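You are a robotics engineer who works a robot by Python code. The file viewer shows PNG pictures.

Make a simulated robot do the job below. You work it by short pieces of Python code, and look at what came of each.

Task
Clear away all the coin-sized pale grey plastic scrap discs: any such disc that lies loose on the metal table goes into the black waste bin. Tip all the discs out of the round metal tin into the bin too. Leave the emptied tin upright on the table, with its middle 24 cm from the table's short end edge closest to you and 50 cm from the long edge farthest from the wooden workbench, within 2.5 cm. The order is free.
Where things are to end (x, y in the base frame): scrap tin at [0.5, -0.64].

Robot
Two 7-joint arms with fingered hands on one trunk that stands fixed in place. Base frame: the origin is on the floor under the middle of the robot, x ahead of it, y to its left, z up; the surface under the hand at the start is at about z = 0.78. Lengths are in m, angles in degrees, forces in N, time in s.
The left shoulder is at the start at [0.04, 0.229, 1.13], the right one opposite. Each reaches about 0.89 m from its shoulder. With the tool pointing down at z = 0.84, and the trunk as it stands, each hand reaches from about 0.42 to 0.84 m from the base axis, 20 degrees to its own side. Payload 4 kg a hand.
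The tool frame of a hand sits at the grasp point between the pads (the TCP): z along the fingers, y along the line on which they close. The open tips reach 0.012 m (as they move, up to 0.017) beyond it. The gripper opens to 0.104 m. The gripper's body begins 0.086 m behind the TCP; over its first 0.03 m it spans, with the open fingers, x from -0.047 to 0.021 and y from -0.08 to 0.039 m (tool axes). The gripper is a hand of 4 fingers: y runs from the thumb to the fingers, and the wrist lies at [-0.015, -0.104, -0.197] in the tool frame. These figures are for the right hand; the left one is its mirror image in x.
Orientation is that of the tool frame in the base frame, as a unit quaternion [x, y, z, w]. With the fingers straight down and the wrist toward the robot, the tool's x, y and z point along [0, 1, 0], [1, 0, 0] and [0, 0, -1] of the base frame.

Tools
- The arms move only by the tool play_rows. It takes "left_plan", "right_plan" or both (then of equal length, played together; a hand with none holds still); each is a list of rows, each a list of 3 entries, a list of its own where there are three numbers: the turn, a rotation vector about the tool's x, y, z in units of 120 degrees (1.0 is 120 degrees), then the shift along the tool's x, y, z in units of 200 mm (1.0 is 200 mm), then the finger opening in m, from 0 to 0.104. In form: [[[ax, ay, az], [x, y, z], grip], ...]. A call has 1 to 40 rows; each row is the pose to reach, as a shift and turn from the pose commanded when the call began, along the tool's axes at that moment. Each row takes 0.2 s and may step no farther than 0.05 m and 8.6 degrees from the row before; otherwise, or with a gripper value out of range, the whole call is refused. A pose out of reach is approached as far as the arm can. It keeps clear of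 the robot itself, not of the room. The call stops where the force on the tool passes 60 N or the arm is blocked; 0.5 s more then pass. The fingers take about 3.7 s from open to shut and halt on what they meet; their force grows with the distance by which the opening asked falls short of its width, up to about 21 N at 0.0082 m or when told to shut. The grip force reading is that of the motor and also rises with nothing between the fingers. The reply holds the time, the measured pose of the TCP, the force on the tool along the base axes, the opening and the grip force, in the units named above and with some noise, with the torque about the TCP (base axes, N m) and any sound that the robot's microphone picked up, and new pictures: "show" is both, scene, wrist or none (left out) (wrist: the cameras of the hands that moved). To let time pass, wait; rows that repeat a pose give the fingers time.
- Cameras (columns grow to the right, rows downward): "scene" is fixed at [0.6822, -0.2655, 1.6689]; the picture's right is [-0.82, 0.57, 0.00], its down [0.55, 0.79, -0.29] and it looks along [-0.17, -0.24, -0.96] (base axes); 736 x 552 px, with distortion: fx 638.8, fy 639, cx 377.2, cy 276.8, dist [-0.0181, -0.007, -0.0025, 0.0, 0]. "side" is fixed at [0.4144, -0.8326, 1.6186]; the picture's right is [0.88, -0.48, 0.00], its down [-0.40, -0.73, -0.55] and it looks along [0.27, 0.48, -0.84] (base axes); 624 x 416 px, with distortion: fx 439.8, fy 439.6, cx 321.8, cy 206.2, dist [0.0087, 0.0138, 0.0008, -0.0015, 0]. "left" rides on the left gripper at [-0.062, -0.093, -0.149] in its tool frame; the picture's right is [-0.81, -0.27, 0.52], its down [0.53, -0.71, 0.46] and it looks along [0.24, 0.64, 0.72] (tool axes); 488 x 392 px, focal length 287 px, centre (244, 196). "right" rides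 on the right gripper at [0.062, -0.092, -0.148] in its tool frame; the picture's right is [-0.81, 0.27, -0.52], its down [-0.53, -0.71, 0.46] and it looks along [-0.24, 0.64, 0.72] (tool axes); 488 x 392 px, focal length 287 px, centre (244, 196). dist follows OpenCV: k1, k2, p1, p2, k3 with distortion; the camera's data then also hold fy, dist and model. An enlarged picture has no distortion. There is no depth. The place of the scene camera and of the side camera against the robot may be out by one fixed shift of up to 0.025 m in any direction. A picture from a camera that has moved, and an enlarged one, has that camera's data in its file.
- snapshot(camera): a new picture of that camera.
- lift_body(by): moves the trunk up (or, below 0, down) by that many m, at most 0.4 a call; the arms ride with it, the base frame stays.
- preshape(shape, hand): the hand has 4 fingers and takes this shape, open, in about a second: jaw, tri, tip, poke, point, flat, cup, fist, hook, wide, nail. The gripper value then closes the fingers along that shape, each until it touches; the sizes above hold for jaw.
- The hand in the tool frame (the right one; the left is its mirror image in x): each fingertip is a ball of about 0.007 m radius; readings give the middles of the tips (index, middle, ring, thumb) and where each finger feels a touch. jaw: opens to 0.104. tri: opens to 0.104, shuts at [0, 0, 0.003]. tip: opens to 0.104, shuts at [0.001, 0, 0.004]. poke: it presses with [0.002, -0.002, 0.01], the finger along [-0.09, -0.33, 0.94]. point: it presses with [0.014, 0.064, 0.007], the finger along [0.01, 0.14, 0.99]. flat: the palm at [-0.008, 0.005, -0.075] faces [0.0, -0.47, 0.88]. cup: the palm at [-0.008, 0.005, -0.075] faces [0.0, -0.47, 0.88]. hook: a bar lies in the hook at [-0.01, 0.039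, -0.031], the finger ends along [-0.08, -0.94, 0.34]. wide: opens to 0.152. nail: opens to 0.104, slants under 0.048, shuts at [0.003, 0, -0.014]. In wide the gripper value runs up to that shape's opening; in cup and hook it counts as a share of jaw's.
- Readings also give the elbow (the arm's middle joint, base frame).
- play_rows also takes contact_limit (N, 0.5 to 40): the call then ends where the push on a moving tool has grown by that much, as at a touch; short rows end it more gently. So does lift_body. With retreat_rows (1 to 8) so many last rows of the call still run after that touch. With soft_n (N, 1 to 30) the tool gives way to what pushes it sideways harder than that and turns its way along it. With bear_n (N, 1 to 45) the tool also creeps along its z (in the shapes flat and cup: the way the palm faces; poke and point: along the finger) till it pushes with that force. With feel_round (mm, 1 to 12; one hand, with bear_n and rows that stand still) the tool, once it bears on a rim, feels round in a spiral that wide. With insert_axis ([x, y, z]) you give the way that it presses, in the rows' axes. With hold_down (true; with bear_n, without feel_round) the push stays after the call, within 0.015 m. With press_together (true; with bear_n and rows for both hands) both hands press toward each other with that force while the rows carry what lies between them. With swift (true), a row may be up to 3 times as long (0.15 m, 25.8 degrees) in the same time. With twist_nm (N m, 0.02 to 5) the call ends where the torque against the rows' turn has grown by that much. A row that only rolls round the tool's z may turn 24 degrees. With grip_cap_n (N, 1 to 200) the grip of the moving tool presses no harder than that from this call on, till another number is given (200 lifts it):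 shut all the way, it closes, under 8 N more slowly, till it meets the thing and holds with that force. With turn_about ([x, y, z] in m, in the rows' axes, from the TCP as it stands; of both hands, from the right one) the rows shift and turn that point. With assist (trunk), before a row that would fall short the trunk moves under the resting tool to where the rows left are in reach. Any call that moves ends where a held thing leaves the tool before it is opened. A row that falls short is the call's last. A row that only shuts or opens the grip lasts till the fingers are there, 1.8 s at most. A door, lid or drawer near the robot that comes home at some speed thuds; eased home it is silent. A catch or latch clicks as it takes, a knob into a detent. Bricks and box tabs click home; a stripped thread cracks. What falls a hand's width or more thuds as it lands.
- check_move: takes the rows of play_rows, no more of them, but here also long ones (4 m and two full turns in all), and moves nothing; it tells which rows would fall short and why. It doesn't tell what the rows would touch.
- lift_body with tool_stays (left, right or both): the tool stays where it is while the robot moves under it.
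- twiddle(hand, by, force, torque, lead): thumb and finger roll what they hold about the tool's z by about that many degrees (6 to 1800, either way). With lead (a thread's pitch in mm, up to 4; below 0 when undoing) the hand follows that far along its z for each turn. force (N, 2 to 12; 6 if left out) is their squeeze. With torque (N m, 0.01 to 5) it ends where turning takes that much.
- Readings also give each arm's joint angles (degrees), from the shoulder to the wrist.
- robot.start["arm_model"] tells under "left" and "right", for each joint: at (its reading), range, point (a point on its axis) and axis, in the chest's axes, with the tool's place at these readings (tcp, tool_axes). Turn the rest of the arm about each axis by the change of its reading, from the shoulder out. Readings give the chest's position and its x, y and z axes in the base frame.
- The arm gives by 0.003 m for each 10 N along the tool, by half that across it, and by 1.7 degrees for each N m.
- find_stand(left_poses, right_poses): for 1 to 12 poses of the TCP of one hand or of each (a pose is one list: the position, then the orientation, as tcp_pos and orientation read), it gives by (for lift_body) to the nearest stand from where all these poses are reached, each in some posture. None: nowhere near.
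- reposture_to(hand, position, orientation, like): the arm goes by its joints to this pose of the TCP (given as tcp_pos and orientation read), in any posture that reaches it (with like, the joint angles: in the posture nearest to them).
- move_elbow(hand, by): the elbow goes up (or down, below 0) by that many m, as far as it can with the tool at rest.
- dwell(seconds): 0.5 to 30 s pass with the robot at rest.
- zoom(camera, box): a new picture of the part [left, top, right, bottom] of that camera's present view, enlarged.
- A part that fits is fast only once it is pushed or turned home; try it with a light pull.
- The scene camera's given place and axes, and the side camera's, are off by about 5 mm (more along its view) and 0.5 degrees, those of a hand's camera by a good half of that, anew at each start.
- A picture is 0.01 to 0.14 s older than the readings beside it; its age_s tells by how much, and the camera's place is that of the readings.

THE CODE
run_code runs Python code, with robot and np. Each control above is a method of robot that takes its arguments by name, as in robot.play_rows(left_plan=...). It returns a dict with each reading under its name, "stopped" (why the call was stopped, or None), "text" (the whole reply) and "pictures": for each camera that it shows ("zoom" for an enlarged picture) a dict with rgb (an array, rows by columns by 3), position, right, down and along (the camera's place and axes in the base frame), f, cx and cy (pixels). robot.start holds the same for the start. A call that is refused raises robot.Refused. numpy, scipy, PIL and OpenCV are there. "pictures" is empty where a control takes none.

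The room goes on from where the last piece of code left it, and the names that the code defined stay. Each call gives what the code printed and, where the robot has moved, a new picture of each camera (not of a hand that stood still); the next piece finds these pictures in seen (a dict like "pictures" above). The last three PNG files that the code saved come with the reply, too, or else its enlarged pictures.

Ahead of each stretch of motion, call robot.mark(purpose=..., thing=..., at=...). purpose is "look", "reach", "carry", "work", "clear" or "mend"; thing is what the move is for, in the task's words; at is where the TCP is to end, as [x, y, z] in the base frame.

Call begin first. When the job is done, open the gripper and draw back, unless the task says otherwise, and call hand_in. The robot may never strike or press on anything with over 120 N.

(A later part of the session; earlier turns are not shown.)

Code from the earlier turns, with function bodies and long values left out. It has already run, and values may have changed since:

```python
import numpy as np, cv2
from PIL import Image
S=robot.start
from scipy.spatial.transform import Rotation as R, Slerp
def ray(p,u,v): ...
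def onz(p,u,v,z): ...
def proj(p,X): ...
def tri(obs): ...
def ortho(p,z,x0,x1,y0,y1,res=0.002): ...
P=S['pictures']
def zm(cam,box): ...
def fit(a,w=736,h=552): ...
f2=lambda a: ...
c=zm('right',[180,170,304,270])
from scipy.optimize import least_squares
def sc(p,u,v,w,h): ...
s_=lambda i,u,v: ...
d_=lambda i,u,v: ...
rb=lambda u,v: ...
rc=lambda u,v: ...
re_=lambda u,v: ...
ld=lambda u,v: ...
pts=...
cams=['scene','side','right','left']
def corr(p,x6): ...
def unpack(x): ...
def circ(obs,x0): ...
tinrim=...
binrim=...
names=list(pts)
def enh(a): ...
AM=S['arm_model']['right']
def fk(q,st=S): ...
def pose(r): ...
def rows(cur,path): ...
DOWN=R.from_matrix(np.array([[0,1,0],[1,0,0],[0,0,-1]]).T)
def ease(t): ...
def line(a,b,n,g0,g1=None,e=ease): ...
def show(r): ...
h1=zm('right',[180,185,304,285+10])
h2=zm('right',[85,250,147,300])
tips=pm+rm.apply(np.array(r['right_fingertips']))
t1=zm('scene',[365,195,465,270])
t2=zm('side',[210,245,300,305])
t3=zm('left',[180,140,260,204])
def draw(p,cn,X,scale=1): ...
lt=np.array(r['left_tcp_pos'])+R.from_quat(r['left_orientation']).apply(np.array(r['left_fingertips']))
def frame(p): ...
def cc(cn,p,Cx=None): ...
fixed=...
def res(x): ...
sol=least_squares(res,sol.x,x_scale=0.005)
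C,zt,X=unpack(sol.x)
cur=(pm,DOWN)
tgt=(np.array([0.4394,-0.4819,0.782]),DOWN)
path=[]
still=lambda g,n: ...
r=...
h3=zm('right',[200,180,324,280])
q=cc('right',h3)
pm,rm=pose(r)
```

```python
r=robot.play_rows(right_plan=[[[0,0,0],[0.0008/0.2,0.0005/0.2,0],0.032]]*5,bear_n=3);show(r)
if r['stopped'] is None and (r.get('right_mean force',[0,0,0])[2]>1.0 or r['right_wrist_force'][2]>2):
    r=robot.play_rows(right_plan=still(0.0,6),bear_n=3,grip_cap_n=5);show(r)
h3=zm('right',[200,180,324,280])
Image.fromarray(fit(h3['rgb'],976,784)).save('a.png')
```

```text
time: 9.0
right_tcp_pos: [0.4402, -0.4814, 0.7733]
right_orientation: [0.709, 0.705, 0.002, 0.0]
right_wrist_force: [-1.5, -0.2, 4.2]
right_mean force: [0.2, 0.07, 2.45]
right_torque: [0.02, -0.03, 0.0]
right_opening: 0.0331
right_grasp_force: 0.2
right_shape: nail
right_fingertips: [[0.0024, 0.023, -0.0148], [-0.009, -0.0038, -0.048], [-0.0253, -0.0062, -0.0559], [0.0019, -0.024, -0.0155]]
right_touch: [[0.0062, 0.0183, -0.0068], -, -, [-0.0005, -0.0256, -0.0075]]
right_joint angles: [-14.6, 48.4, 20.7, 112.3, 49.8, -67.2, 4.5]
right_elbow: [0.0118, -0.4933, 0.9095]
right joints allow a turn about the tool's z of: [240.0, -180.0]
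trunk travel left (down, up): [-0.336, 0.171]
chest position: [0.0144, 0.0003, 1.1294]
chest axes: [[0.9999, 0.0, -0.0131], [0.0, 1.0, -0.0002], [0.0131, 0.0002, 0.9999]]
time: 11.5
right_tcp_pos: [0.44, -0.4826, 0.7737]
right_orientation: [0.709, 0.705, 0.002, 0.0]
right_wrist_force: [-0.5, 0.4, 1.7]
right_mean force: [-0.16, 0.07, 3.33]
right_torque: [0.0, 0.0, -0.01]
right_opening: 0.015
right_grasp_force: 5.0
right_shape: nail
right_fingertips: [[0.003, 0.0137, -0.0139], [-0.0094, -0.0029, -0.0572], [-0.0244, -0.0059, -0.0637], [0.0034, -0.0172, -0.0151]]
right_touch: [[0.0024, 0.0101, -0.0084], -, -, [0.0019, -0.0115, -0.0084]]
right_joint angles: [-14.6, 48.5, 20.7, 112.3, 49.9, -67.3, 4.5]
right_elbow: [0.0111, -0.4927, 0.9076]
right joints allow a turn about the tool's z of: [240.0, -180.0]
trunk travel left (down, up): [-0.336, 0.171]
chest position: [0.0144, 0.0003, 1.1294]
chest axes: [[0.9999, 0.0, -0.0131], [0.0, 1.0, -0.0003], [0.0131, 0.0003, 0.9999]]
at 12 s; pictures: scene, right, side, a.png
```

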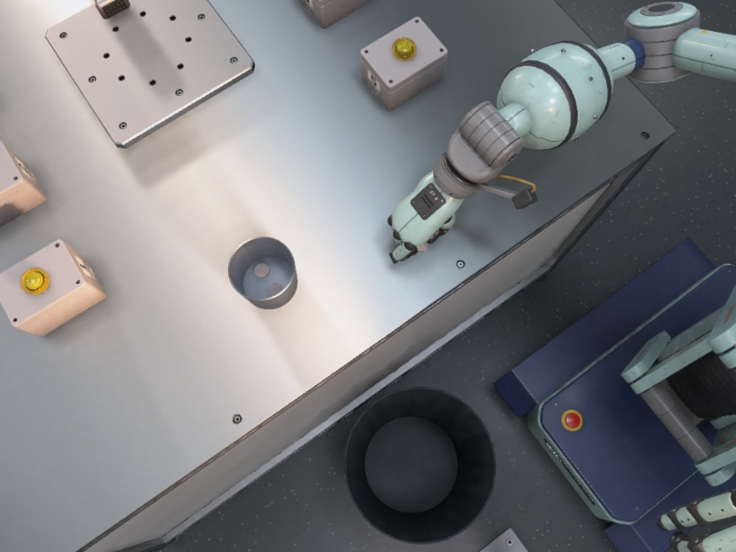

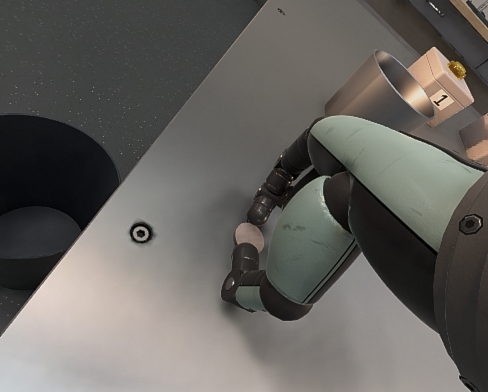

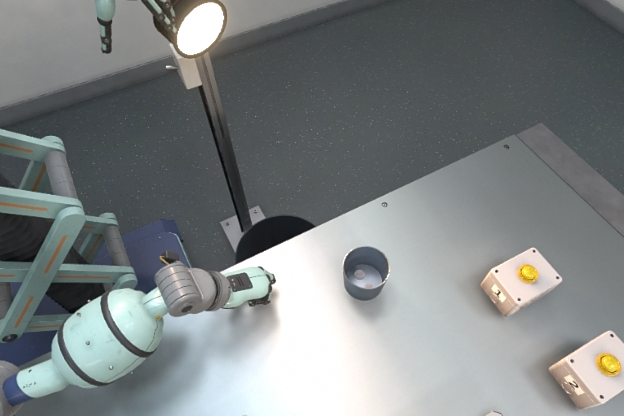

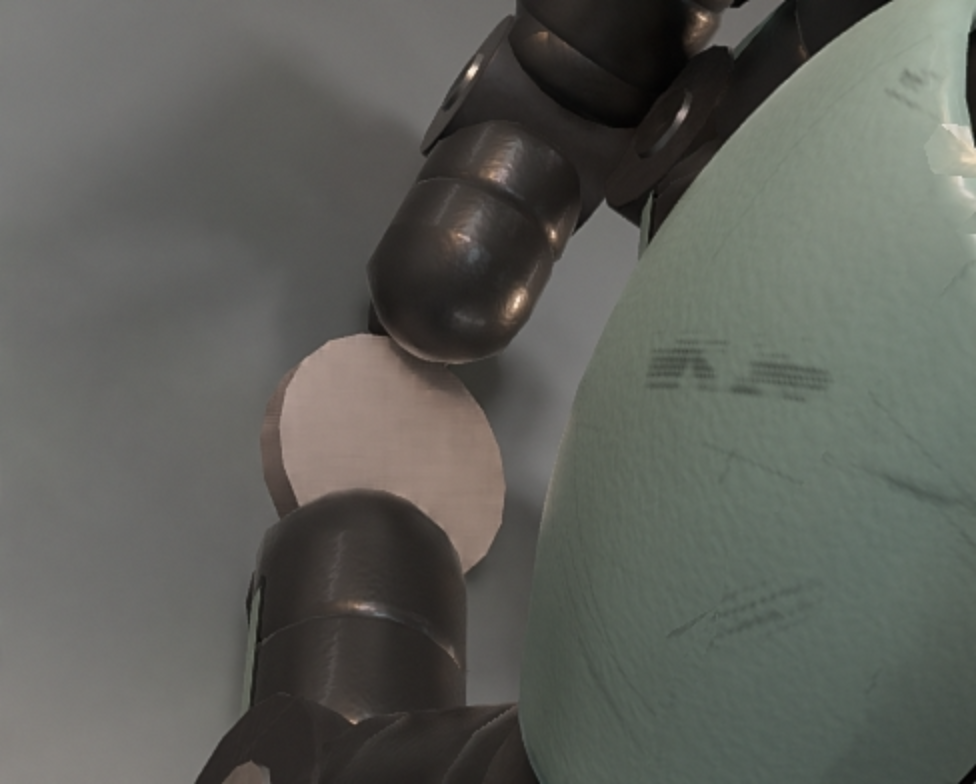

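```python
CH={'chest axes':R.from_rotvec([0,0.0273,0]).as_matrix().T,'chest position':[0.0265,0,1.128]}
for st in [S,r]:
    p_,r_,J_=fk(st['right_joint angles'],CH);print(p_-st['right_tcp_pos'],np.degrees((r_*pose(st)[1].inv()).as_rotvec()),J_[3]-st['right_elbow'])
def jac(q):
    p0,r0,_=fk(q,CH);Jm=np.zeros((6,7))
    for i in range(7):
        dq=np.array(q,float);dq[i]+=0.01;p1,r1,_=fk(dq,CH)
        Jm[:,i]=np.r_[p1-p0,(r1*r0.inv()).as_rotvec()*0.3]/np.radians(0.01)
    return p0,r0,Jm
def ik(q,p,rot,it=12):
    q=np.array(q,float)
    for _ in range(it):
        p0,r0,Jm=jac(q);e=np.r_[p-p0,(rot*r0.inv()).as_rotvec()*0.3]
        if np.linalg.norm(e)<2e-4:break
        q+=np.degrees(Jm.T@np.linalg.solve(Jm@Jm.T+1e-4*np.eye(6),e*0.7))
        q=np.clip(q,*np.array(AM['range']).T)
    return q,np.linalg.norm(e)
def tdist(p): return np.linalg.norm([max(0,0.0-p[0]),max(0,p[1]+0.40),max(0,p[2]-0.781)])
def sim(q,path,every=1):
    for i,(p,rot,g) in enumerate(path):
        q,e=ik(q,p,rot);_,_,J=fk(q,CH)
        cl=min(tdist(J[3]+(J[5]-J[3])*t) for t in np.linspace(0,1,8))
        if i%every==0 or i==len(path)-1: print(i,np.round(p,3),np.round(q),'elb',np.round(J[3],3),'wr',np.round(J[5],3),'clr %.3f e %.4f'%(cl,e))
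    return q
sim(S['right_joint angles'],line(pose(S),pose(r),14,0),20);print(r['right_joint angles'])
from scipy.interpolate import PchipInterpolator, CubicSpline
from scipy.spatial.transform import RotationSpline
def spline(keys,ts,g):
    # keys: poses; ts: row numbers
    t=np.arange(1,ts[-1]+1);Pk=np.array([k[0] for k in keys])
    tt=np.r_[ts[0]-1,ts,ts[-1]+1]
    pad=lambda A:np.vstack([A[:1],A,A[-1:]])
    Pp=PchipInterpolator(tt,pad(Pk))(t)
    Q=np.array([k[1].as_quat() for k in keys])
    for i in range(1,len(Q)):
        if Q[i]@Q[i-1]<0:Q[i]*=-1
    Qp=PchipInterpolator(tt,pad(Q))(t)
    G=np.interp(t,ts,g) if np.ndim(g) else np.full(len(t),g)
    return [(Pp[i],R.from_quat(Qp[i]),G[i]) for i in range(len(t))]
A=lambda *x:np.array(x,float)
Rz=lambda a:R.from_euler('z',a,degrees=True)
cur=(pose(r)[0],DOWN)
for yaw in [0,-20]:
    keys=[cur,(cur[0]+[0,0,0.032],DOWN),(A(0.48,-0.41,0.85),Rz(yaw*.3)*DOWN),(A(0.57,-0.26,0.80),Rz(yaw*.8)*DOWN),(A(0.595,-0.222,0.62),Rz(yaw)*DOWN),(A(0.595,-0.222,0.48),Rz(yaw)*DOWN)]
    path=spline(keys,[0,4,8,14,20,25],0.0)
    sim(r['right_joint angles'],path,2)
```

```text
[-0.0016  0.0003 -0.0004] [ 0.0356  0.0527 -0.0606] [ 0.012  -0.0004  0.0004]
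[-0.0033  0.001  -0.0017] [-0.0511 -0.0452  0.0623] [ 0.0092 -0.0014  0.0006]
0 [ 0.435 -0.451  1.112] [ 25.  95.   6. 115.  91. -81.  25.] elb [ 0.066 -0.572  1.17 ] wr [ 0.33  -0.465  1.309] clr 0.389 e 0.0001
13 [ 0.44  -0.483  0.774] [-11.  44.  22. 112.  48. -72.   1.] elb [ 0.03  -0.477  0.888] wr [ 0.335 -0.498  0.971] clr 0.107 e 0.0001
[-14.6, 48.5, 20.7, 112.3, 49.9, -67.3, 4.5]
0 [ 0.44  -0.483  0.777] [-14.  49.  20. 112.  50. -68.   5.] elb [ 0.025 -0.497  0.911] wr [ 0.335 -0.498  0.974] clr 0.130 e 0.0002
2 [ 0.44  -0.483  0.795] [-13.  51.  22. 113.  52. -70.   6.] elb [ 0.028 -0.502  0.917] wr [ 0.335 -0.498  0.993] clr 0.136 e 0.0001
4 [ 0.444 -0.475  0.818] [-11.  52.  22. 115.  53. -73.   8.] elb [ 0.036 -0.508  0.924] wr [ 0.339 -0.49   1.015] clr 0.143 e 0.0001
6 [ 0.467 -0.433  0.845] [ -2.  54.  12. 119.  50. -78.  16.] elb [ 0.073 -0.512  0.931] wr [ 0.363 -0.448  1.042] clr 0.150 e 0.0001
8 [ 0.494 -0.386  0.848] [ 10.  52.   0. 119.  45. -82.  22.] elb [ 0.115 -0.499  0.922] wr [ 0.389 -0.401  1.045] clr 0.141 e 0.0001
10 [ 0.529 -0.327  0.835] [ 20.  44. -12. 116.  36. -85.  26.] elb [ 0.163 -0.465  0.901] wr [ 0.424 -0.342  1.032] clr 0.120 e 0.0001
12 [ 0.56  -0.275  0.813] [ 26.  36. -20. 111.  29. -85.  28.] elb [ 0.198 -0.425  0.884] wr [ 0.456 -0.29   1.01 ] clr 0.103 e 0.0001
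14 [ 0.576 -0.25   0.782] [ 27.  32. -24. 106.  24. -81.  29.] elb [ 0.207 -0.403  0.873] wr [ 0.472 -0.265  0.979] clr 0.092 e 0.0002
16 [ 0.587 -0.233  0.722] [ 25.  29. -27.  98.  19. -73.  29.] elb [ 0.202 -0.382  0.857] wr [ 0.483 -0.248  0.919] clr 0.078 e 0.0001
18 [ 0.594 -0.223  0.652] [ 23.  25. -30.  87.  15. -63.  29.] elb [ 0.197 -0.36   0.843] wr [ 0.49  -0.238  0.849] clr 0.074 e 0.0001
20 [ 0.595 -0.222  0.587] [ 22.  22. -31.  76.  12. -52.  29.] elb [ 0.196 -0.342  0.835] wr [ 0.49  -0.237  0.784] clr 0.079 e 0.0001
22 [ 0.595 -0.222  0.515] [ 24.  17. -33.  59.  10. -39.  28.] elb [ 0.207 -0.313  0.831] wr [ 0.49  -0.237  0.713] clr 0.100 e 0.0001
24 [ 0.595 -0.222  0.48 ] [ 26.  14. -33.  47.  10. -30.  27.] elb [ 0.221 -0.294  0.834] wr [ 0.49  -0.237  0.677] clr 0.118 e 0.0001
0 [ 0.44  -0.483  0.777] [-14.  49.  20. 112.  50. -68.   5.] elb [ 0.025 -0.497  0.911] wr [ 0.335 -0.498  0.974] clr 0.130 e 0.0002
2 [ 0.44  -0.483  0.795] [-13.  51.  22. 113.  52. -70.   6.] elb [ 0.028 -0.502  0.917] wr [ 0.335 -0.498  0.993] clr 0.136 e 0.0001
4 [ 0.444 -0.475  0.818] [-11.  52.  22. 116.  52. -73.   9.] elb [ 0.036 -0.508  0.924] wr [ 0.339 -0.489  1.015] clr 0.143 e 0.0001
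6 [ 0.467 -0.433  0.845] [ -1.  53.  12. 120.  47. -80.  21.] elb [ 0.075 -0.509  0.927] wr [ 0.362 -0.44   1.042] clr 0.146 e 0.0001
8 [ 0.494 -0.386  0.848] [ 11.  50.  -1. 120.  39. -86.  30.] elb [ 0.12  -0.493  0.915] wr [ 0.388 -0.387  1.045] clr 0.134 e 0.0001
10 [ 0.529 -0.327  0.835] [ 21.  42. -14. 117.  28. -91.  37.] elb [ 0.171 -0.452  0.892] wr [ 0.424 -0.321  1.032] clr 0.111 e 0.0001
12 [ 0.56  -0.275  0.813] [ 27.  33. -22. 111.  18. -92.  42.] elb [ 0.207 -0.407  0.876] wr [ 0.456 -0.263  1.01 ] clr 0.095 e 0.0001
14 [ 0.576 -0.25   0.782] [ 28.  29. -26. 106.  12. -90.  44.] elb [ 0.216 -0.382  0.865] wr [ 0.472 -0.234  0.979] clr 0.086 e 0.0002
16 [ 0.587 -0.233  0.722] [ 26.  25. -29.  98.   7. -82.  48.] elb [ 0.211 -0.36   0.851] wr [ 0.484 -0.214  0.919] clr 0.080 e 0.0001
18 [ 0.594 -0.223  0.652] [ 24.  21. -32.  87.   2. -72.  51.] elb [ 0.205 -0.339  0.838] wr [ 0.491 -0.202  0.849] clr 0.084 e 0.0001
20 [ 0.595 -0.222  0.587] [ 23.  18. -33.  75.  -2. -62.  54.] elb [ 0.203 -0.322  0.831] wr [ 0.492 -0.2    0.784] clr 0.093 e 0.0001
22 [ 0.595 -0.222  0.515] [ 25.  14. -35.  58.  -6. -49.  57.] elb [ 0.212 -0.295  0.829] wr [ 0.492 -0.2    0.713] clr 0.116 e 0.0001
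24 [ 0.595 -0.222  0.48 ] [ 27.  11. -35.  46. -10. -40.  60.] elb [ 0.226 -0.274  0.833] wr [ 0.492 -0.2    0.677] clr 0.136 e 0.0001
at 12 s; pictures: none, as the robot has not moved
```

```python
yaw=-20
Ry=lambda a:R.from_euler('y',a,degrees=True);Rx=lambda a:R.from_euler('x',a,degrees=True)
keys=[cur,(cur[0]+[0,0,0.032],DOWN),(A(0.50,-0.42,0.85),Rz(yaw*.3)*DOWN),(A(0.625,-0.26,0.81),Rz(yaw*.8)*DOWN),(A(0.635,-0.215,0.66),Rz(yaw)*DOWN),(A(0.605,-0.215,0.48),Rz(yaw)*DOWN)]
path=spline(keys,[0,4,8,14,19,25],0.0)
sim(r['right_joint angles'],path,2)
print(robot.check_move(right_plan=rows(cur,path))['text'])
sd=cc('side',seen['side']);print(np.linalg.norm(onz(sd,78,290,0.93)-onz(sd,135,367,0.93)),onz(sd,106,329,0.93))
print(np.abs(np.diff([p[0] for p in path],axis=0)).max(0))
```

```text
0 [ 0.44  -0.483  0.777] [-14.  49.  20. 112.  50. -68.   5.] elb [ 0.025 -0.497  0.911] wr [ 0.335 -0.498  0.974] clr 0.130 e 0.0002
2 [ 0.44  -0.483  0.795] [-13.  51.  22. 113.  52. -70.   6.] elb [ 0.028 -0.502  0.917] wr [ 0.335 -0.498  0.993] clr 0.136 e 0.0001
4 [ 0.446 -0.476  0.818] [-11.  52.  21. 115.  52. -73.   9.] elb [ 0.038 -0.508  0.924] wr [ 0.341 -0.49   1.015] clr 0.143 e 0.0001
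6 [ 0.481 -0.441  0.845] [  2.  54.  10. 116.  47. -79.  20.] elb [ 0.086 -0.51   0.929] wr [ 0.376 -0.448  1.042] clr 0.148 e 0.0001
8 [ 0.521 -0.397  0.849] [ 16.  49.  -4. 114.  39. -84.  28.] elb [ 0.14  -0.489  0.918] wr [ 0.415 -0.397  1.046] clr 0.137 e 0.0001
10 [ 0.573 -0.335  0.838] [ 28.  39. -16. 108.  28. -89.  33.] elb [ 0.203 -0.441  0.901] wr [ 0.467 -0.33   1.036] clr 0.120 e 0.0001
12 [ 0.616 -0.278  0.821] [ 35.  30. -24.  99.  18. -89.  38.] elb [ 0.247 -0.39   0.893] wr [ 0.511 -0.266  1.018] clr 0.112 e 0.0001
14 [ 0.628 -0.247  0.792] [ 36.  25. -28.  95.  13. -87.  42.] elb [ 0.256 -0.362  0.883] wr [ 0.524 -0.231  0.989] clr 0.109 e 0.0002
16 [ 0.633 -0.224  0.729] [ 33.  21. -31.  87.   7. -80.  46.] elb [ 0.249 -0.338  0.866] wr [ 0.529 -0.204  0.926] clr 0.105 e 0.0001
18 [ 0.635 -0.215  0.66 ] [ 31.  18. -33.  78.   3. -70.  50.] elb [ 0.241 -0.32   0.853] wr [ 0.532 -0.193  0.857] clr 0.108 e 0.0001
20 [ 0.627 -0.215  0.587] [ 29.  15. -35.  66.  -1. -59.  53.] elb [ 0.233 -0.304  0.843] wr [ 0.524 -0.193  0.784] clr 0.115 e 0.0001
22 [ 0.613 -0.215  0.513] [ 29.  12. -36.  52.  -6. -46.  58.] elb [ 0.233 -0.28   0.838] wr [ 0.509 -0.193  0.711] clr 0.133 e 0.0001
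24 [ 0.605 -0.215  0.48 ] [ 30.   9. -36.  42. -10. -39.  61.] elb [ 0.239 -0.264  0.84 ] wr [ 0.502 -0.193  0.677] clr 0.148 e 0.0001
every row is in reach
right fingertips at the last pose, as now bent (base frame): [[0.622, -0.216, 0.494], [0.602, -0.221, 0.537], [0.593, -0.235, 0.544], [0.593, -0.205, 0.495]]
0.17131251338168496 [ 0.2121 -0.484   0.93  ]
[0.0266 0.0318 0.0392]
at 12 s; pictures: scene, side
```

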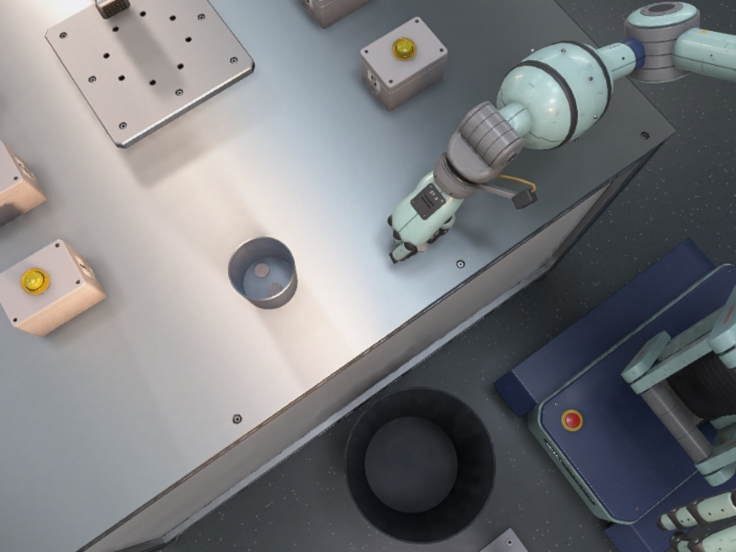

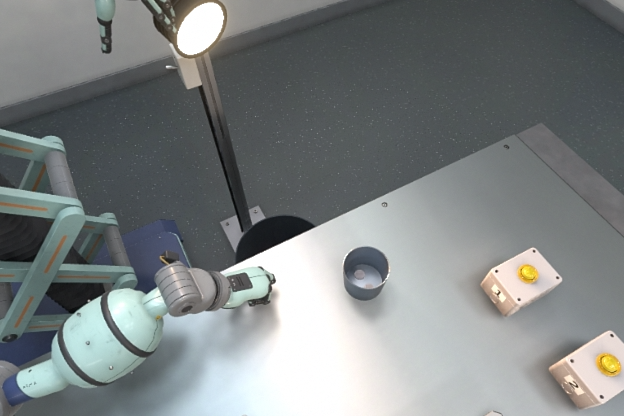

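```python
def clear(J):
    ts=np.linspace(0,1,21);rad=np.interp(ts,[0,0.2,0.4,0.58,0.72,0.85,1],[0.06,0.05,0.068,0.085,0.07,0.05,0.06])
    return min(tdist(J[3]+(J[5]-J[3])*t)-k for t,k in zip(ts,rad))
def sim(q,path,every=1):
    for i,(p,rot,g) in enumerate(path):
        q,e=ik(q,p,rot);_,_,J=fk(q,CH)
        if every and (i%every==0 or i==len(path)-1): print(i,np.round(p,3),np.round(q),'elb',np.round(J[3],3),'wr',np.round(J[5],3),'clr %.3f e %.4f'%(clear(J),e))
    return q
keys=[cur,(cur[0]+[0,0,0.032],DOWN),(A(0.50,-0.42,0.85),Rz(yaw*.3)*DOWN),(A(0.61,-0.28,0.82),Rz(yaw*.8)*DOWN),(A(0.635,-0.225,0.76),Rz(yaw)*DOWN)]
path=spline(keys,[0,4,8,13,16],0.0)
sim(r['right_joint angles'],path,3)
robot.mark(purpose='carry',thing='loose scrap disc to the waste bin',at=[0.605,-0.215,0.48])
r=robot.play_rows(right_plan=rows(cur,path));show(r);cur=keys[-1]
```

```text
0 [ 0.44  -0.483  0.777] [-14.  49.  20. 112.  50. -68.   5.] elb [ 0.025 -0.497  0.911] wr [ 0.335 -0.498  0.974] clr 0.070 e 0.0002
3 [ 0.44  -0.483  0.806] [-13.  51.  22. 114.  52. -71.   6.] elb [ 0.029 -0.505  0.921] wr [ 0.335 -0.498  1.003] clr 0.080 e 0.0001
6 [ 0.481 -0.441  0.845] [  2.  54.  10. 116.  47. -79.  20.] elb [ 0.085 -0.51   0.929] wr [ 0.375 -0.448  1.042] clr 0.088 e 0.0001
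9 [ 0.546 -0.367  0.844] [ 23.  45. -11. 112.  33. -87.  31.] elb [ 0.172 -0.467  0.908] wr [ 0.44  -0.364  1.041] clr 0.067 e 0.0001
12 [ 0.61 -0.28  0.82] [ 35.  30. -24. 101.  18. -90.  39.] elb [ 0.243 -0.391  0.891] wr [ 0.505 -0.266  1.017] clr 0.050 e 0.0001
15 [ 0.635 -0.225  0.76 ] [ 35.  21. -30.  90.   8. -85.  46.] elb [ 0.258 -0.34   0.874] wr [ 0.532 -0.203  0.957] clr 0.051 e 0.0001
time: 15.2
right_tcp_pos: [0.6352, -0.2256, 0.7617]
right_orientation: [0.819, 0.574, 0.004, 0.001]
right_wrist_force: [-0.8, 0.4, -0.3]
right_torque: [-0.01, 0.01, -0.01]
right_opening: 0.0147
right_grasp_force: 5.0
right_shape: nail
right_fingertips: [[0.0032, 0.0135, -0.0132], [-0.0094, -0.0029, -0.0572], [-0.0261, -0.0052, -0.0644], [0.0034, -0.0172, -0.0151]]
right_touch: [[0.001, 0.0104, -0.0079], -, -, [0.0022, -0.0111, -0.0084]]
right_joint angles: [34.0, 20.8, -28.6, 91.1, 6.9, -84.7, 45.2]
right_elbow: [0.2457, -0.3363, 0.8753]
right joints allow a turn about the tool's z of: [100.0, -120.0]
trunk travel left (down, up): [-0.336, 0.171]
chest position: [0.0149, -0.0, 1.1294]
chest axes: [[0.9999, 0.0, -0.0136], [0.0, 1.0, 0.0001], [0.0136, -0.0001, 0.9999]]
at 15 s; pictures: scene, right, side
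```

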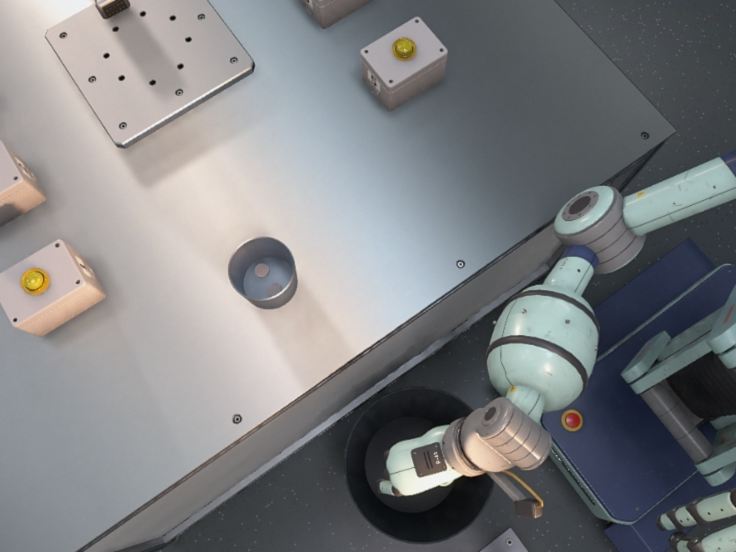

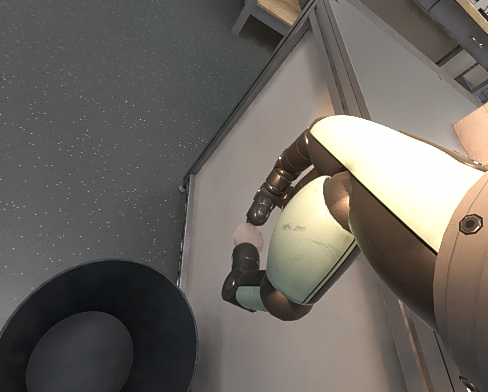

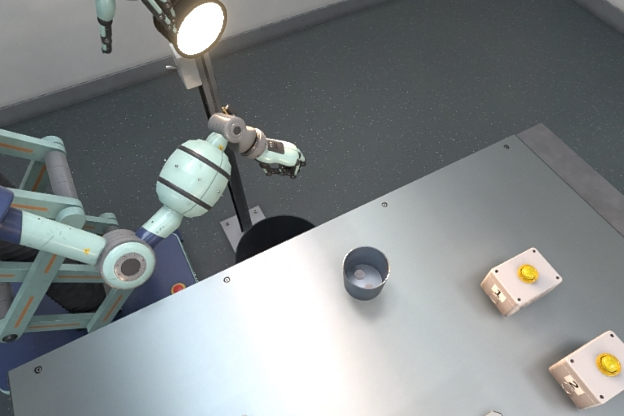

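```python
keys=[cur,(A(0.632,-0.218,0.70),cur[1]),(A(0.608,-0.218,0.51),cur[1]),(A(0.597,-0.22,0.45),cur[1])]
path=spline(keys,[0,2,7,10],0.0)
sim(r['right_joint angles'],path,3)
r=robot.play_rows(right_plan=rows(cur,path));show(r);cur=keys[-1]
if r['stopped'] is None and np.linalg.norm(pose(r)[0]-cur[0])<0.02:
    robot.mark(purpose='clear',thing='loose scrap disc into the waste bin',at=cur[0].tolist())
    r=robot.play_rows(right_plan=still(0.045,1));show(r)
zb=zm('right',[0,170,276,392])
```

```text
0 [ 0.634 -0.222  0.738] [ 33.  20. -30.  88.   6. -82.  46.] elb [ 0.251 -0.332  0.865] wr [ 0.531 -0.2    0.936] clr 0.048 e 0.0002
3 [ 0.624 -0.218  0.622] [ 28.  17. -32.  74.  -0. -65.  51.] elb [ 0.227 -0.314  0.843] wr [ 0.521 -0.196  0.819] clr 0.046 e 0.0001
6 [ 0.608 -0.218  0.51 ] [ 28.  12. -34.  52.  -7. -46.  57.] elb [ 0.227 -0.281  0.835] wr [ 0.505 -0.196  0.707] clr 0.071 e 0.0001
9 [ 0.597 -0.22   0.45 ] [ 32.   5. -35.  29. -15. -31.  65.] elb [ 0.251 -0.244  0.846] wr [ 0.494 -0.198  0.647] clr 0.099 e 0.0001
time: 18.2
right_tcp_pos: [0.6005, -0.2197, 0.4518]
right_orientation: [0.821, 0.57, 0.002, 0.001]
right_wrist_force: [-0.1, 0.8, 0.4]
right_torque: [-0.05, 0.01, 0.04]
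right_opening: 0.0147
right_grasp_force: 2.8
right_shape: nail
right_fingertips: [[0.0032, 0.0135, -0.0132], [-0.0091, -0.0029, -0.0536], [-0.0252, -0.0052, -0.0622], [0.0033, -0.0176, -0.0136]]
right_touch: [[0.0021, 0.0086, -0.0074], -, -, [0.0029, -0.0114, -0.0069]]
right_joint angles: [31.3, 5.4, -34.1, 30.4, -15.9, -31.0, 65.2]
right_elbow: [0.241, -0.2435, 0.8481]
right joints allow a turn about the tool's z of: [0.0, -10.0]
trunk travel left (down, up): [-0.336, 0.171]
chest position: [0.0149, 0.0001, 1.1292]
chest axes: [[0.9999, 0.0, -0.0136], [0.0, 1.0, 0.0], [0.0136, 0.0, 0.9999]]
time: 19.6
right_tcp_pos: [0.6004, -0.2196, 0.4517]
right_orientation: [0.821, 0.571, 0.002, 0.0]
right_wrist_force: [0.8, -0.6, 0.4]
right_mean force: [0.11, -0.26, -0.18]
right_torque: [0.03, 0.0, 0.02]
right_opening: 0.0445
right_grasp_force: 0.1
right_shape: nail
right_fingertips: [[0.0008, 0.0304, -0.0126], [-0.009, -0.0042, -0.0477], [-0.0246, -0.0076, -0.0551], [-0.0003, -0.0301, -0.015]]
right_joint angles: [31.3, 5.4, -34.1, 30.4, -15.9, -31.0, 65.2]
right_elbow: [0.241, -0.2435, 0.8481]
right joints allow a turn about the tool's z of: [0.0, -10.0]
trunk travel left (down, up): [-0.336, 0.171]
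chest position: [0.015, 0.0001, 1.1292]
chest axes: [[0.9999, 0.0, -0.0136], [0.0, 1.0, 0.0], [0.0136, 0.0, 0.9999]]
heard: thud
at 20 s; pictures: scene, right, side, 049_zoom.png
```

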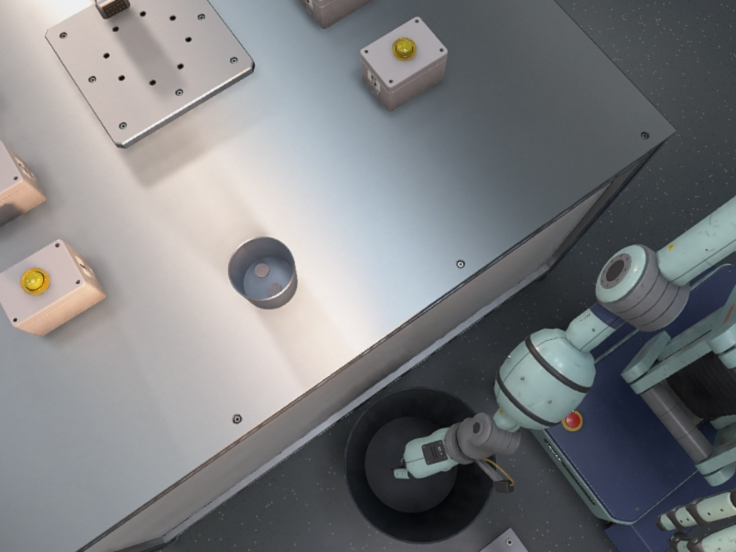

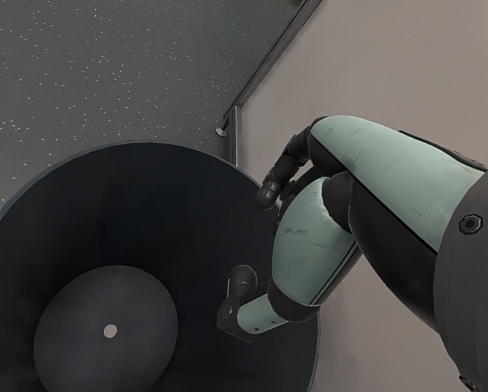

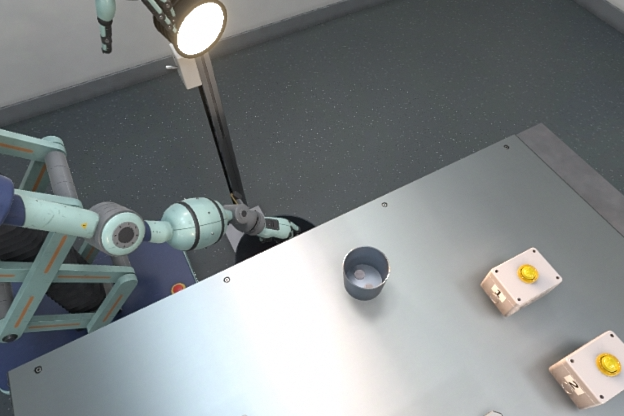

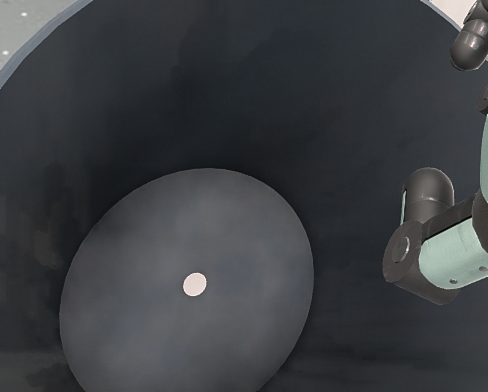

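```python
ts_=zm('scene',[203,228,323,318]);td_=zm('side',[322,243,412,303])
def ring(p,cn,c,rad,a,col):
    th=np.linspace(0,2*np.pi,40)
    for uv in proj(cc(cn,p),np.c_[c[0]+rad*np.cos(th),c[1]+rad*np.sin(th),np.full(40,c[2])]): cv2.circle(a,tuple(int(round(k)) for k in uv),1,col,-1)
out=[]
for p,cn in [(ts_,'scene'),(td_,'side'),(c,'right')]:
    a=np.ascontiguousarray(p['rgb']).copy()
    ring(p,cn,[0.649,-0.5598,0.8494],0.0446,a,(255,0,0));ring(p,cn,[0.649,-0.5598,0.781],0.0446,a,(0,255,0))
    out.append(np.pad(a,((0,552-a.shape[0]),(0,0),(0,0))))
Image.fromarray(np.hstack(out)).save('a.png')
u=zm('scene',[280,0,680,300]);Image.fromarray(np.hstack([u['rgb'],enh(u['rgb'])])).save('b.png')
```

```text
at 20 s; pictures: a.png, b.png
```

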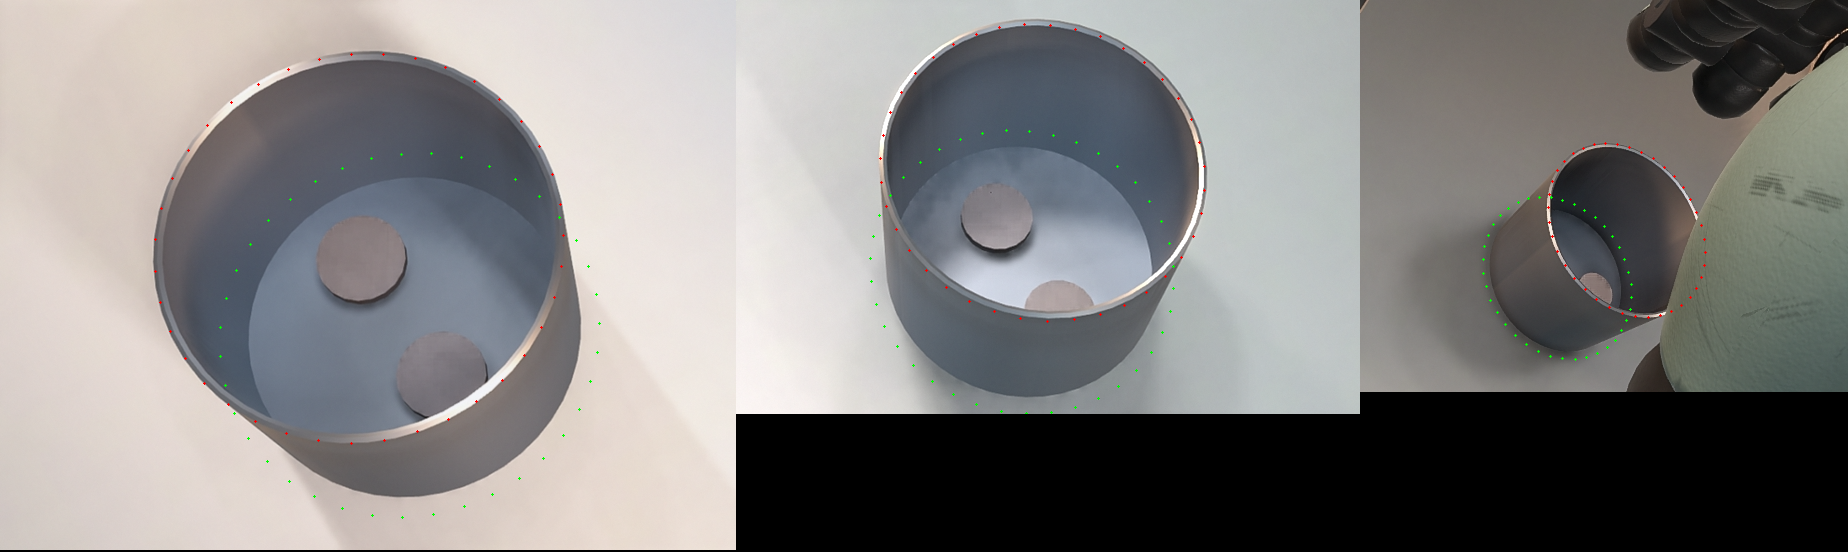

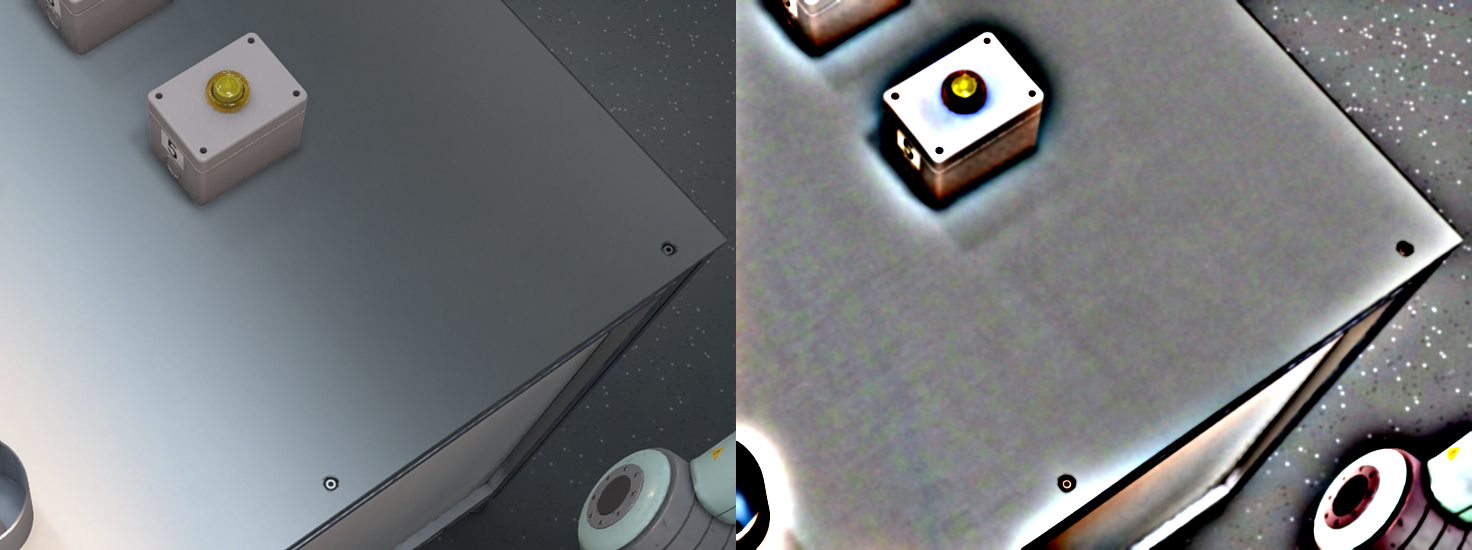

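```python
def G(psi,p):
    psi,p=np.radians([psi,p]);f=A(np.cos(psi),np.sin(psi),0);up=A(0,0,1)
    zz=np.cos(p)*f-np.sin(p)*up;xx=np.cos(p)*up+np.sin(p)*f
    return R.from_matrix(np.array([xx,np.cross(zz,xx),zz]).T)
tin=A(0.649,-0.560,0.781);q_now=r['right_joint angles']
def stats(q,path):
    Q=[np.array(q,float)];cl=[];E=[]
    for p,rot,g in path:
        q,e=ik(q,p,rot,5);Q.append(q);cl.append(clear(fk(q,CH)[2]));E.append(e)
    Q=np.array(Q);return Q,min(cl),max(E)
import time;t0=time.time()
pit=45;psi=5
g0=G(psi,pit);gp=tin+[0.002,0,0.048]
pre=gp-g0.apply([0,0,0.075])
sl=Slerp([0,1],R.concatenate([cur[1],g0]));print(np.degrees((g0*cur[1].inv()).magnitude()))
keysA=[cur,(A(0.625,-0.22,0.64),sl(0.15)),(A(0.63,-0.27,0.83),sl(0.45)),(A(0.60,-0.44,0.915),sl(0.85)),(pre,g0)]
pathA=spline(keysA,[0,6,11,16,21],0.104)
qA=sim(q_now,pathA+line((pre,g0),(gp,g0),3,0.1),2)
def tilt(az,th): return R.from_rotvec(np.radians(th)*A(-np.sin(np.radians(az)),np.cos(np.radians(az)),0))
for psi2,az in [(20,90),(45,90),(70,90),(45,130),(70,130),(100,130),(20,-90),(-10,-90),(-40,-90),(-40,-130),(-10,-130)]:
    g1=G(psi2,pit)
    ks=[(gp,g0),(gp+[0,0.01,0.07],g0),(A(0.63,-0.38,0.90),G((psi+psi2)/2,pit)),(A(0.61,-0.24,0.80),tilt(az,25)*g1),(A(0.60,-0.23,0.68),tilt(az,65)*g1),(A(0.59,-0.24,0.62),tilt(az,100)*g1),(A(0.59,-0.24,0.61),tilt(az,135)*g1)]
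    Q,cl,e=stats(qA,spline(ks,[0,2,6,10,15,19,23],0))
    print(psi2,az,np.round(Q[-1]),'clr %.3f e %.3f'%(cl,e),'maxstep',np.abs(np.diff(Q,axis=0)).max().round(),'travel',np.abs(np.diff(Q,axis=0)).sum(0).round(),'minq6',np.abs(Q[:,5]).min().round())
print(time.time()-t0)
```

```text
77.62667248427537
0 [ 0.599 -0.22   0.459] [ 30.   7. -34.  34. -14. -33.  63.] elb [ 0.243 -0.251  0.841] wr [ 0.495 -0.198  0.656] clr 0.096 e 0.0001
2 [ 0.61  -0.22   0.519] [ 26.  12. -32.  55.  -9. -47.  60.] elb [ 0.219 -0.282  0.831] wr [ 0.501 -0.198  0.713] clr 0.068 e 0.0001
4 [ 0.622 -0.22   0.602] [ 24.  15. -29.  73.  -7. -61.  59.] elb [ 0.211 -0.302  0.83 ] wr [ 0.507 -0.196  0.792] clr 0.049 e 0.0001
6 [ 0.627 -0.223  0.678] [ 24.  16. -26.  86.  -6. -72.  61.] elb [ 0.21  -0.312  0.832] wr [ 0.504 -0.196  0.863] clr 0.042 e 0.0001
8 [ 0.629 -0.241  0.763] [ 26.  17. -21.  97.  -6. -82.  64.] elb [ 0.217 -0.32   0.838] wr [ 0.496 -0.209  0.94 ] clr 0.039 e 0.0001
10 [ 0.63 -0.27  0.83] [ 27.  18. -16. 104.  -7. -89.  67.] elb [ 0.225 -0.325  0.845] wr [ 0.487 -0.229  0.997] clr 0.039 e 0.0001
12 [ 0.62  -0.327  0.877] [ 26.  19.  -8. 110.  -8. -92.  73.] elb [ 0.218 -0.34   0.846] wr [ 0.467 -0.274  1.031] clr 0.029 e 0.0001
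14 [ 0.604 -0.406  0.91 ] [ 24.  22.   2. 113.  -6. -91.  77.] elb [ 0.204 -0.361  0.847] wr [ 0.445 -0.337  1.052] clr 0.017 e 0.0001
16 [ 0.599 -0.471  0.912] [ 22.  24.  10. 110.  -5. -86.  79.] elb [ 0.194 -0.375  0.849] wr [ 0.44  -0.391  1.047] clr 0.012 e 0.0001
18 [ 0.598 -0.535  0.894] [ 20.  26.  16. 103.  -2. -79.  81.] elb [ 0.182 -0.387  0.85 ] wr [ 0.44  -0.447  1.024] clr 0.010 e 0.0001
20 [ 0.598 -0.565  0.882] [ 20.  27.  19.  99.  -1. -74.  82.] elb [ 0.178 -0.393  0.851] wr [ 0.44  -0.473  1.011] clr 0.011 e 0.0001
22 [ 0.638 -0.561  0.842] [ 24.  25.  15.  88.  -5. -66.  84.] elb [ 0.199 -0.38   0.854] wr [ 0.479 -0.47   0.971] clr 0.016 e 0.0001
23 [ 0.651 -0.56   0.829] [ 25.  24.  14.  84.  -7. -63.  85.] elb [ 0.207 -0.375  0.856] wr [ 0.492 -0.469  0.958] clr 0.019 e 0.0002
20 90 [  31.   -8.  -63.    2. -111. -106.  113.] clr 0.025 e 0.359 maxstep 38.0 travel [ 77.  80.  85. 160. 117.  83. 142.] minq6 63.0
45 90 [  23.    6.  -58.   39. -102.  -84.   71.] clr 0.018 e 0.082 maxstep 37.0 travel [ 58.  59.  72. 178. 112.  61.  72.] minq6 63.0
70 90 [ 33.  -6. -62.  20. -74. -83.  58.] clr 0.005 e 0.074 maxstep 31.0 travel [ 38.  47.  76. 144. 125.  35.  73.] minq6 63.0
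45 130 [ -66.  -23. -147.    2. -164. -115.  172.] clr 0.017 e 1.450 maxstep 249.0 travel [253. 189. 284. 172. 230. 441. 427.] minq6 13.0
70 130 [ -3.  -3.  17.  70. -29.  66. -30.] clr -0.011 e 0.100 maxstep 60.0 travel [106.  52.  54. 204.  83. 211. 141.] minq6 5.0
100 130 [ 11.  -5.  15.  41. -26.  56. -62.] clr -0.008 e 0.001 maxstep 15.0 travel [ 49.  45.  59.  83. 146. 141. 147.] minq6 1.0
20 -90 [ 41.  17.  36.   2. 101. -84.  39.] clr -0.077 e 0.053 maxstep 31.0 travel [ 62.  41.  51. 140. 126.  88.  71.] minq6 52.0
-10 -90 [ 34.  10.  51.  17.  58. -89.  85.] clr -0.060 e 0.040 maxstep 20.0 travel [ 33.  57.  75. 112. 125.  57.  67.] minq6 63.0
-40 -90 [  23.  -17.   64.   88.   30. -115.  121.] clr -0.060 e 0.090 maxstep 27.0 travel [ 46.  90.  89. 150. 129.  82.  91.] minq6 63.0
-40 -130 [ 25.  26. -73.  49.  72.  48. 172.] clr -0.009 e 0.121 maxstep 38.0 travel [ 66.  89. 120.  77. 176. 194. 113.] minq6 7.0
-10 -130 [ 27.  -2.  -6.   7.  11.  71. 172.] clr 0.025 e 0.100 maxstep 20.0 travel [ 63.  40.  54. 123.  87. 194.  92.] minq6 4.0
5.911175727844238
at 20 s; pictures: none, as the robot has not moved
```

```python
goal=A(0.502,-0.641,0.781)
def route(psi,pit,psi2,az,zp,psi3):
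    g0=G(psi,pit);gp=tin+[0,0,0.048];g1=G(psi2,pit);g3=G(psi3,pit)
    pre=gp-G(psi,65).apply([0,0,0.075])
    sl=Slerp([0,1],R.concatenate([cur[1],g0]))
    pa=spline([cur,(A(0.628,-0.22,0.64),sl(0.05)),(A(0.635,-0.27,0.84),sl(0.25)),(A(0.625,-0.45,0.935),sl(0.7)),(pre,g0)],[0,6,11,16,21],0.104)+line((pre,g0),(gp,g0),3,0.1)
    k1=[(gp,g0),(gp+[0,0.005,0.06],g0),(A(0.635,-0.39,0.90),tilt(az,10)*G((psi+psi2)/2,pit)),(A(0.62,-0.26,0.79),tilt(az,45)*g1),(A(0.60,-0.255,0.69),tilt(az,80)*g1),(A(0.59,-0.26,zp),tilt(az,105)*g1),(A(0.59,-0.26,zp),tilt(az,135)*g1)]
    pb=spline(k1,[0,2,6,11,16,19,23],0)
    gq=goal+[0,0,0.048]
    pc=spline([k1[6],k1[4],k1[3],(A(0.59,-0.42,0.90),tilt(az,10)*G((psi3+psi2)/2,pit)),(gq+[0,0,0.05],g3),(gq,g3)],[0,7,12,17,24,26],0)
    return pa,pb,pc
for args in [(35,50,70,90,0.68,30),(50,50,70,90,0.68,40),(50,60,70,90,0.68,40),(50,55,85,105,0.66,40),(50,55,80,115,0.66,40),(65,60,85,105,0.66,50),(60,75,80,95,0.70,50)]:
    q=q_now;print(args)
    for pth in route(*args):
        Q,cl,e=stats(q,pth);q=Q[-1]
        print('   ',np.round(q),'clr %.3f e %.3f'%(cl,e),'maxstep',np.abs(np.diff(Q,axis=0)).max().round(),'minq6',np.abs(Q[:,5]).min().round(),'minq4',Q[:,3].min().round(),fk(q,CH)[2][3].round(3))
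```

```text
(35, 50, 70, 90, 0.68, 30)
    [ 27.  32.  18.  76.  29. -60.  44.] clr 0.039 e 0.000 maxstep 10.0 minq6 31.0 minq4 30.0 [ 0.203 -0.419  0.882]
    [ 31.   6. -64.  43. -71. -89.  41.] clr 0.019 e 0.001 maxstep 9.0 minq6 60.0 minq4 43.0 [ 0.237 -0.239  0.836]
    [  6.  34.  40.  91.  38. -66.  38.] clr 0.014 e 0.001 maxstep 9.0 minq6 66.0 minq4 43.0 [ 0.098 -0.437  0.856]
(50, 50, 70, 90, 0.68, 40)
    [ 31.  36.  18.  66.  46. -62.  21.] clr 0.038 e 0.000 maxstep 10.0 minq6 31.0 minq4 30.0 [ 0.215 -0.437  0.906]
    [ 31.   6. -64.  43. -72. -88.  41.] clr 0.019 e 0.001 maxstep 9.0 minq6 62.0 minq4 43.0 [ 0.236 -0.239  0.836]
    [  7.  37.  41.  85.  49. -67.  25.] clr 0.014 e 0.001 maxstep 9.0 minq6 67.0 minq4 43.0 [ 0.103 -0.452  0.869]
(50, 60, 70, 90, 0.68, 40)
    [ 33.  37.  13.  68.  38. -65.  25.] clr 0.040 e 0.000 maxstep 10.0 minq6 31.0 minq4 30.0 [ 0.223 -0.441  0.915]
    [ 37.  -6. -72.  12. -69. -91.  53.] clr 0.030 e 0.003 maxstep 17.0 minq6 65.0 minq4 12.0 [ 0.26  -0.163  0.86 ]
    [  8.  39.  36.  87.  41. -71.  28.] clr 0.026 e 0.001 maxstep 19.0 minq6 71.0 minq4 12.0 [ 0.109 -0.461  0.878]
(50, 55, 85, 105, 0.66, 40)
    [ 32.  36.  15.  67.  42. -63.  23.] clr 0.039 e 0.000 maxstep 10.0 minq6 31.0 minq4 30.0 [ 0.219 -0.439  0.91 ]
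    [ 25.   9. -58.  42. -91. -79.  49.] clr 0.008 e 0.001 maxstep 10.0 minq6 63.0 minq4 42.0 [ 0.206 -0.256  0.82 ]
    [  9.  37.  40.  86.  43. -71.  25.] clr 0.010 e 0.001 maxstep 10.0 minq6 62.0 minq4 42.0 [ 0.113 -0.45   0.869]
(50, 55, 80, 115, 0.66, 40)
    [ 32.  36.  15.  67.  42. -63.  23.] clr 0.039 e 0.000 maxstep 10.0 minq6 31.0 minq4 30.0 [ 0.219 -0.439  0.91 ]
    [  18.   10.  -40.   39. -129.  -72.   79.] clr 0.001 e 0.001 maxstep 19.0 minq6 35.0 minq4 39.0 [ 0.177 -0.268  0.808]
    [ 12.  34.  42.  86.  41. -73.  23.] clr 0.006 e 0.001 maxstep 18.0 minq6 30.0 minq4 39.0 [ 0.125 -0.439  0.864]
(65, 60, 85, 105, 0.66, 50)
    [ 40.  40.  10.  55.  51. -67.   3.] clr 0.039 e 0.000 maxstep 10.0 minq6 31.0 minq4 30.0 [ 0.241 -0.453  0.944]
    [ 29.   5. -63.  30. -90. -84.  54.] clr 0.011 e 0.001 maxstep 12.0 minq6 67.0 minq4 30.0 [ 0.225 -0.229  0.829]
    [ 11.  41.  37.  81.  49. -73.  15.] clr 0.012 e 0.001 maxstep 11.0 minq6 66.0 minq4 30.0 [ 0.119 -0.469  0.889]
(60, 75, 80, 95, 0.7, 50)
    [ 39.  40.   3.  64.  35. -69.  16.] clr 0.042 e 0.000 maxstep 10.0 minq6 31.0 minq4 30.0 [ 0.24  -0.449  0.94 ]
    [ 37.  -6. -82.   8. -67. -96.  46.] clr 0.043 e 0.024 maxstep 19.0 minq6 69.0 minq4 7.0 [ 0.257 -0.164  0.858]
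    [ -66.  -23. -147.    2. -164. -115.  172.] clr 0.166 e 1.513 maxstep 102.0 minq6 34.0 minq4 2.0 [-0.244 -0.079  1.029]
at 20 s; pictures: none, as the robot has not moved
```

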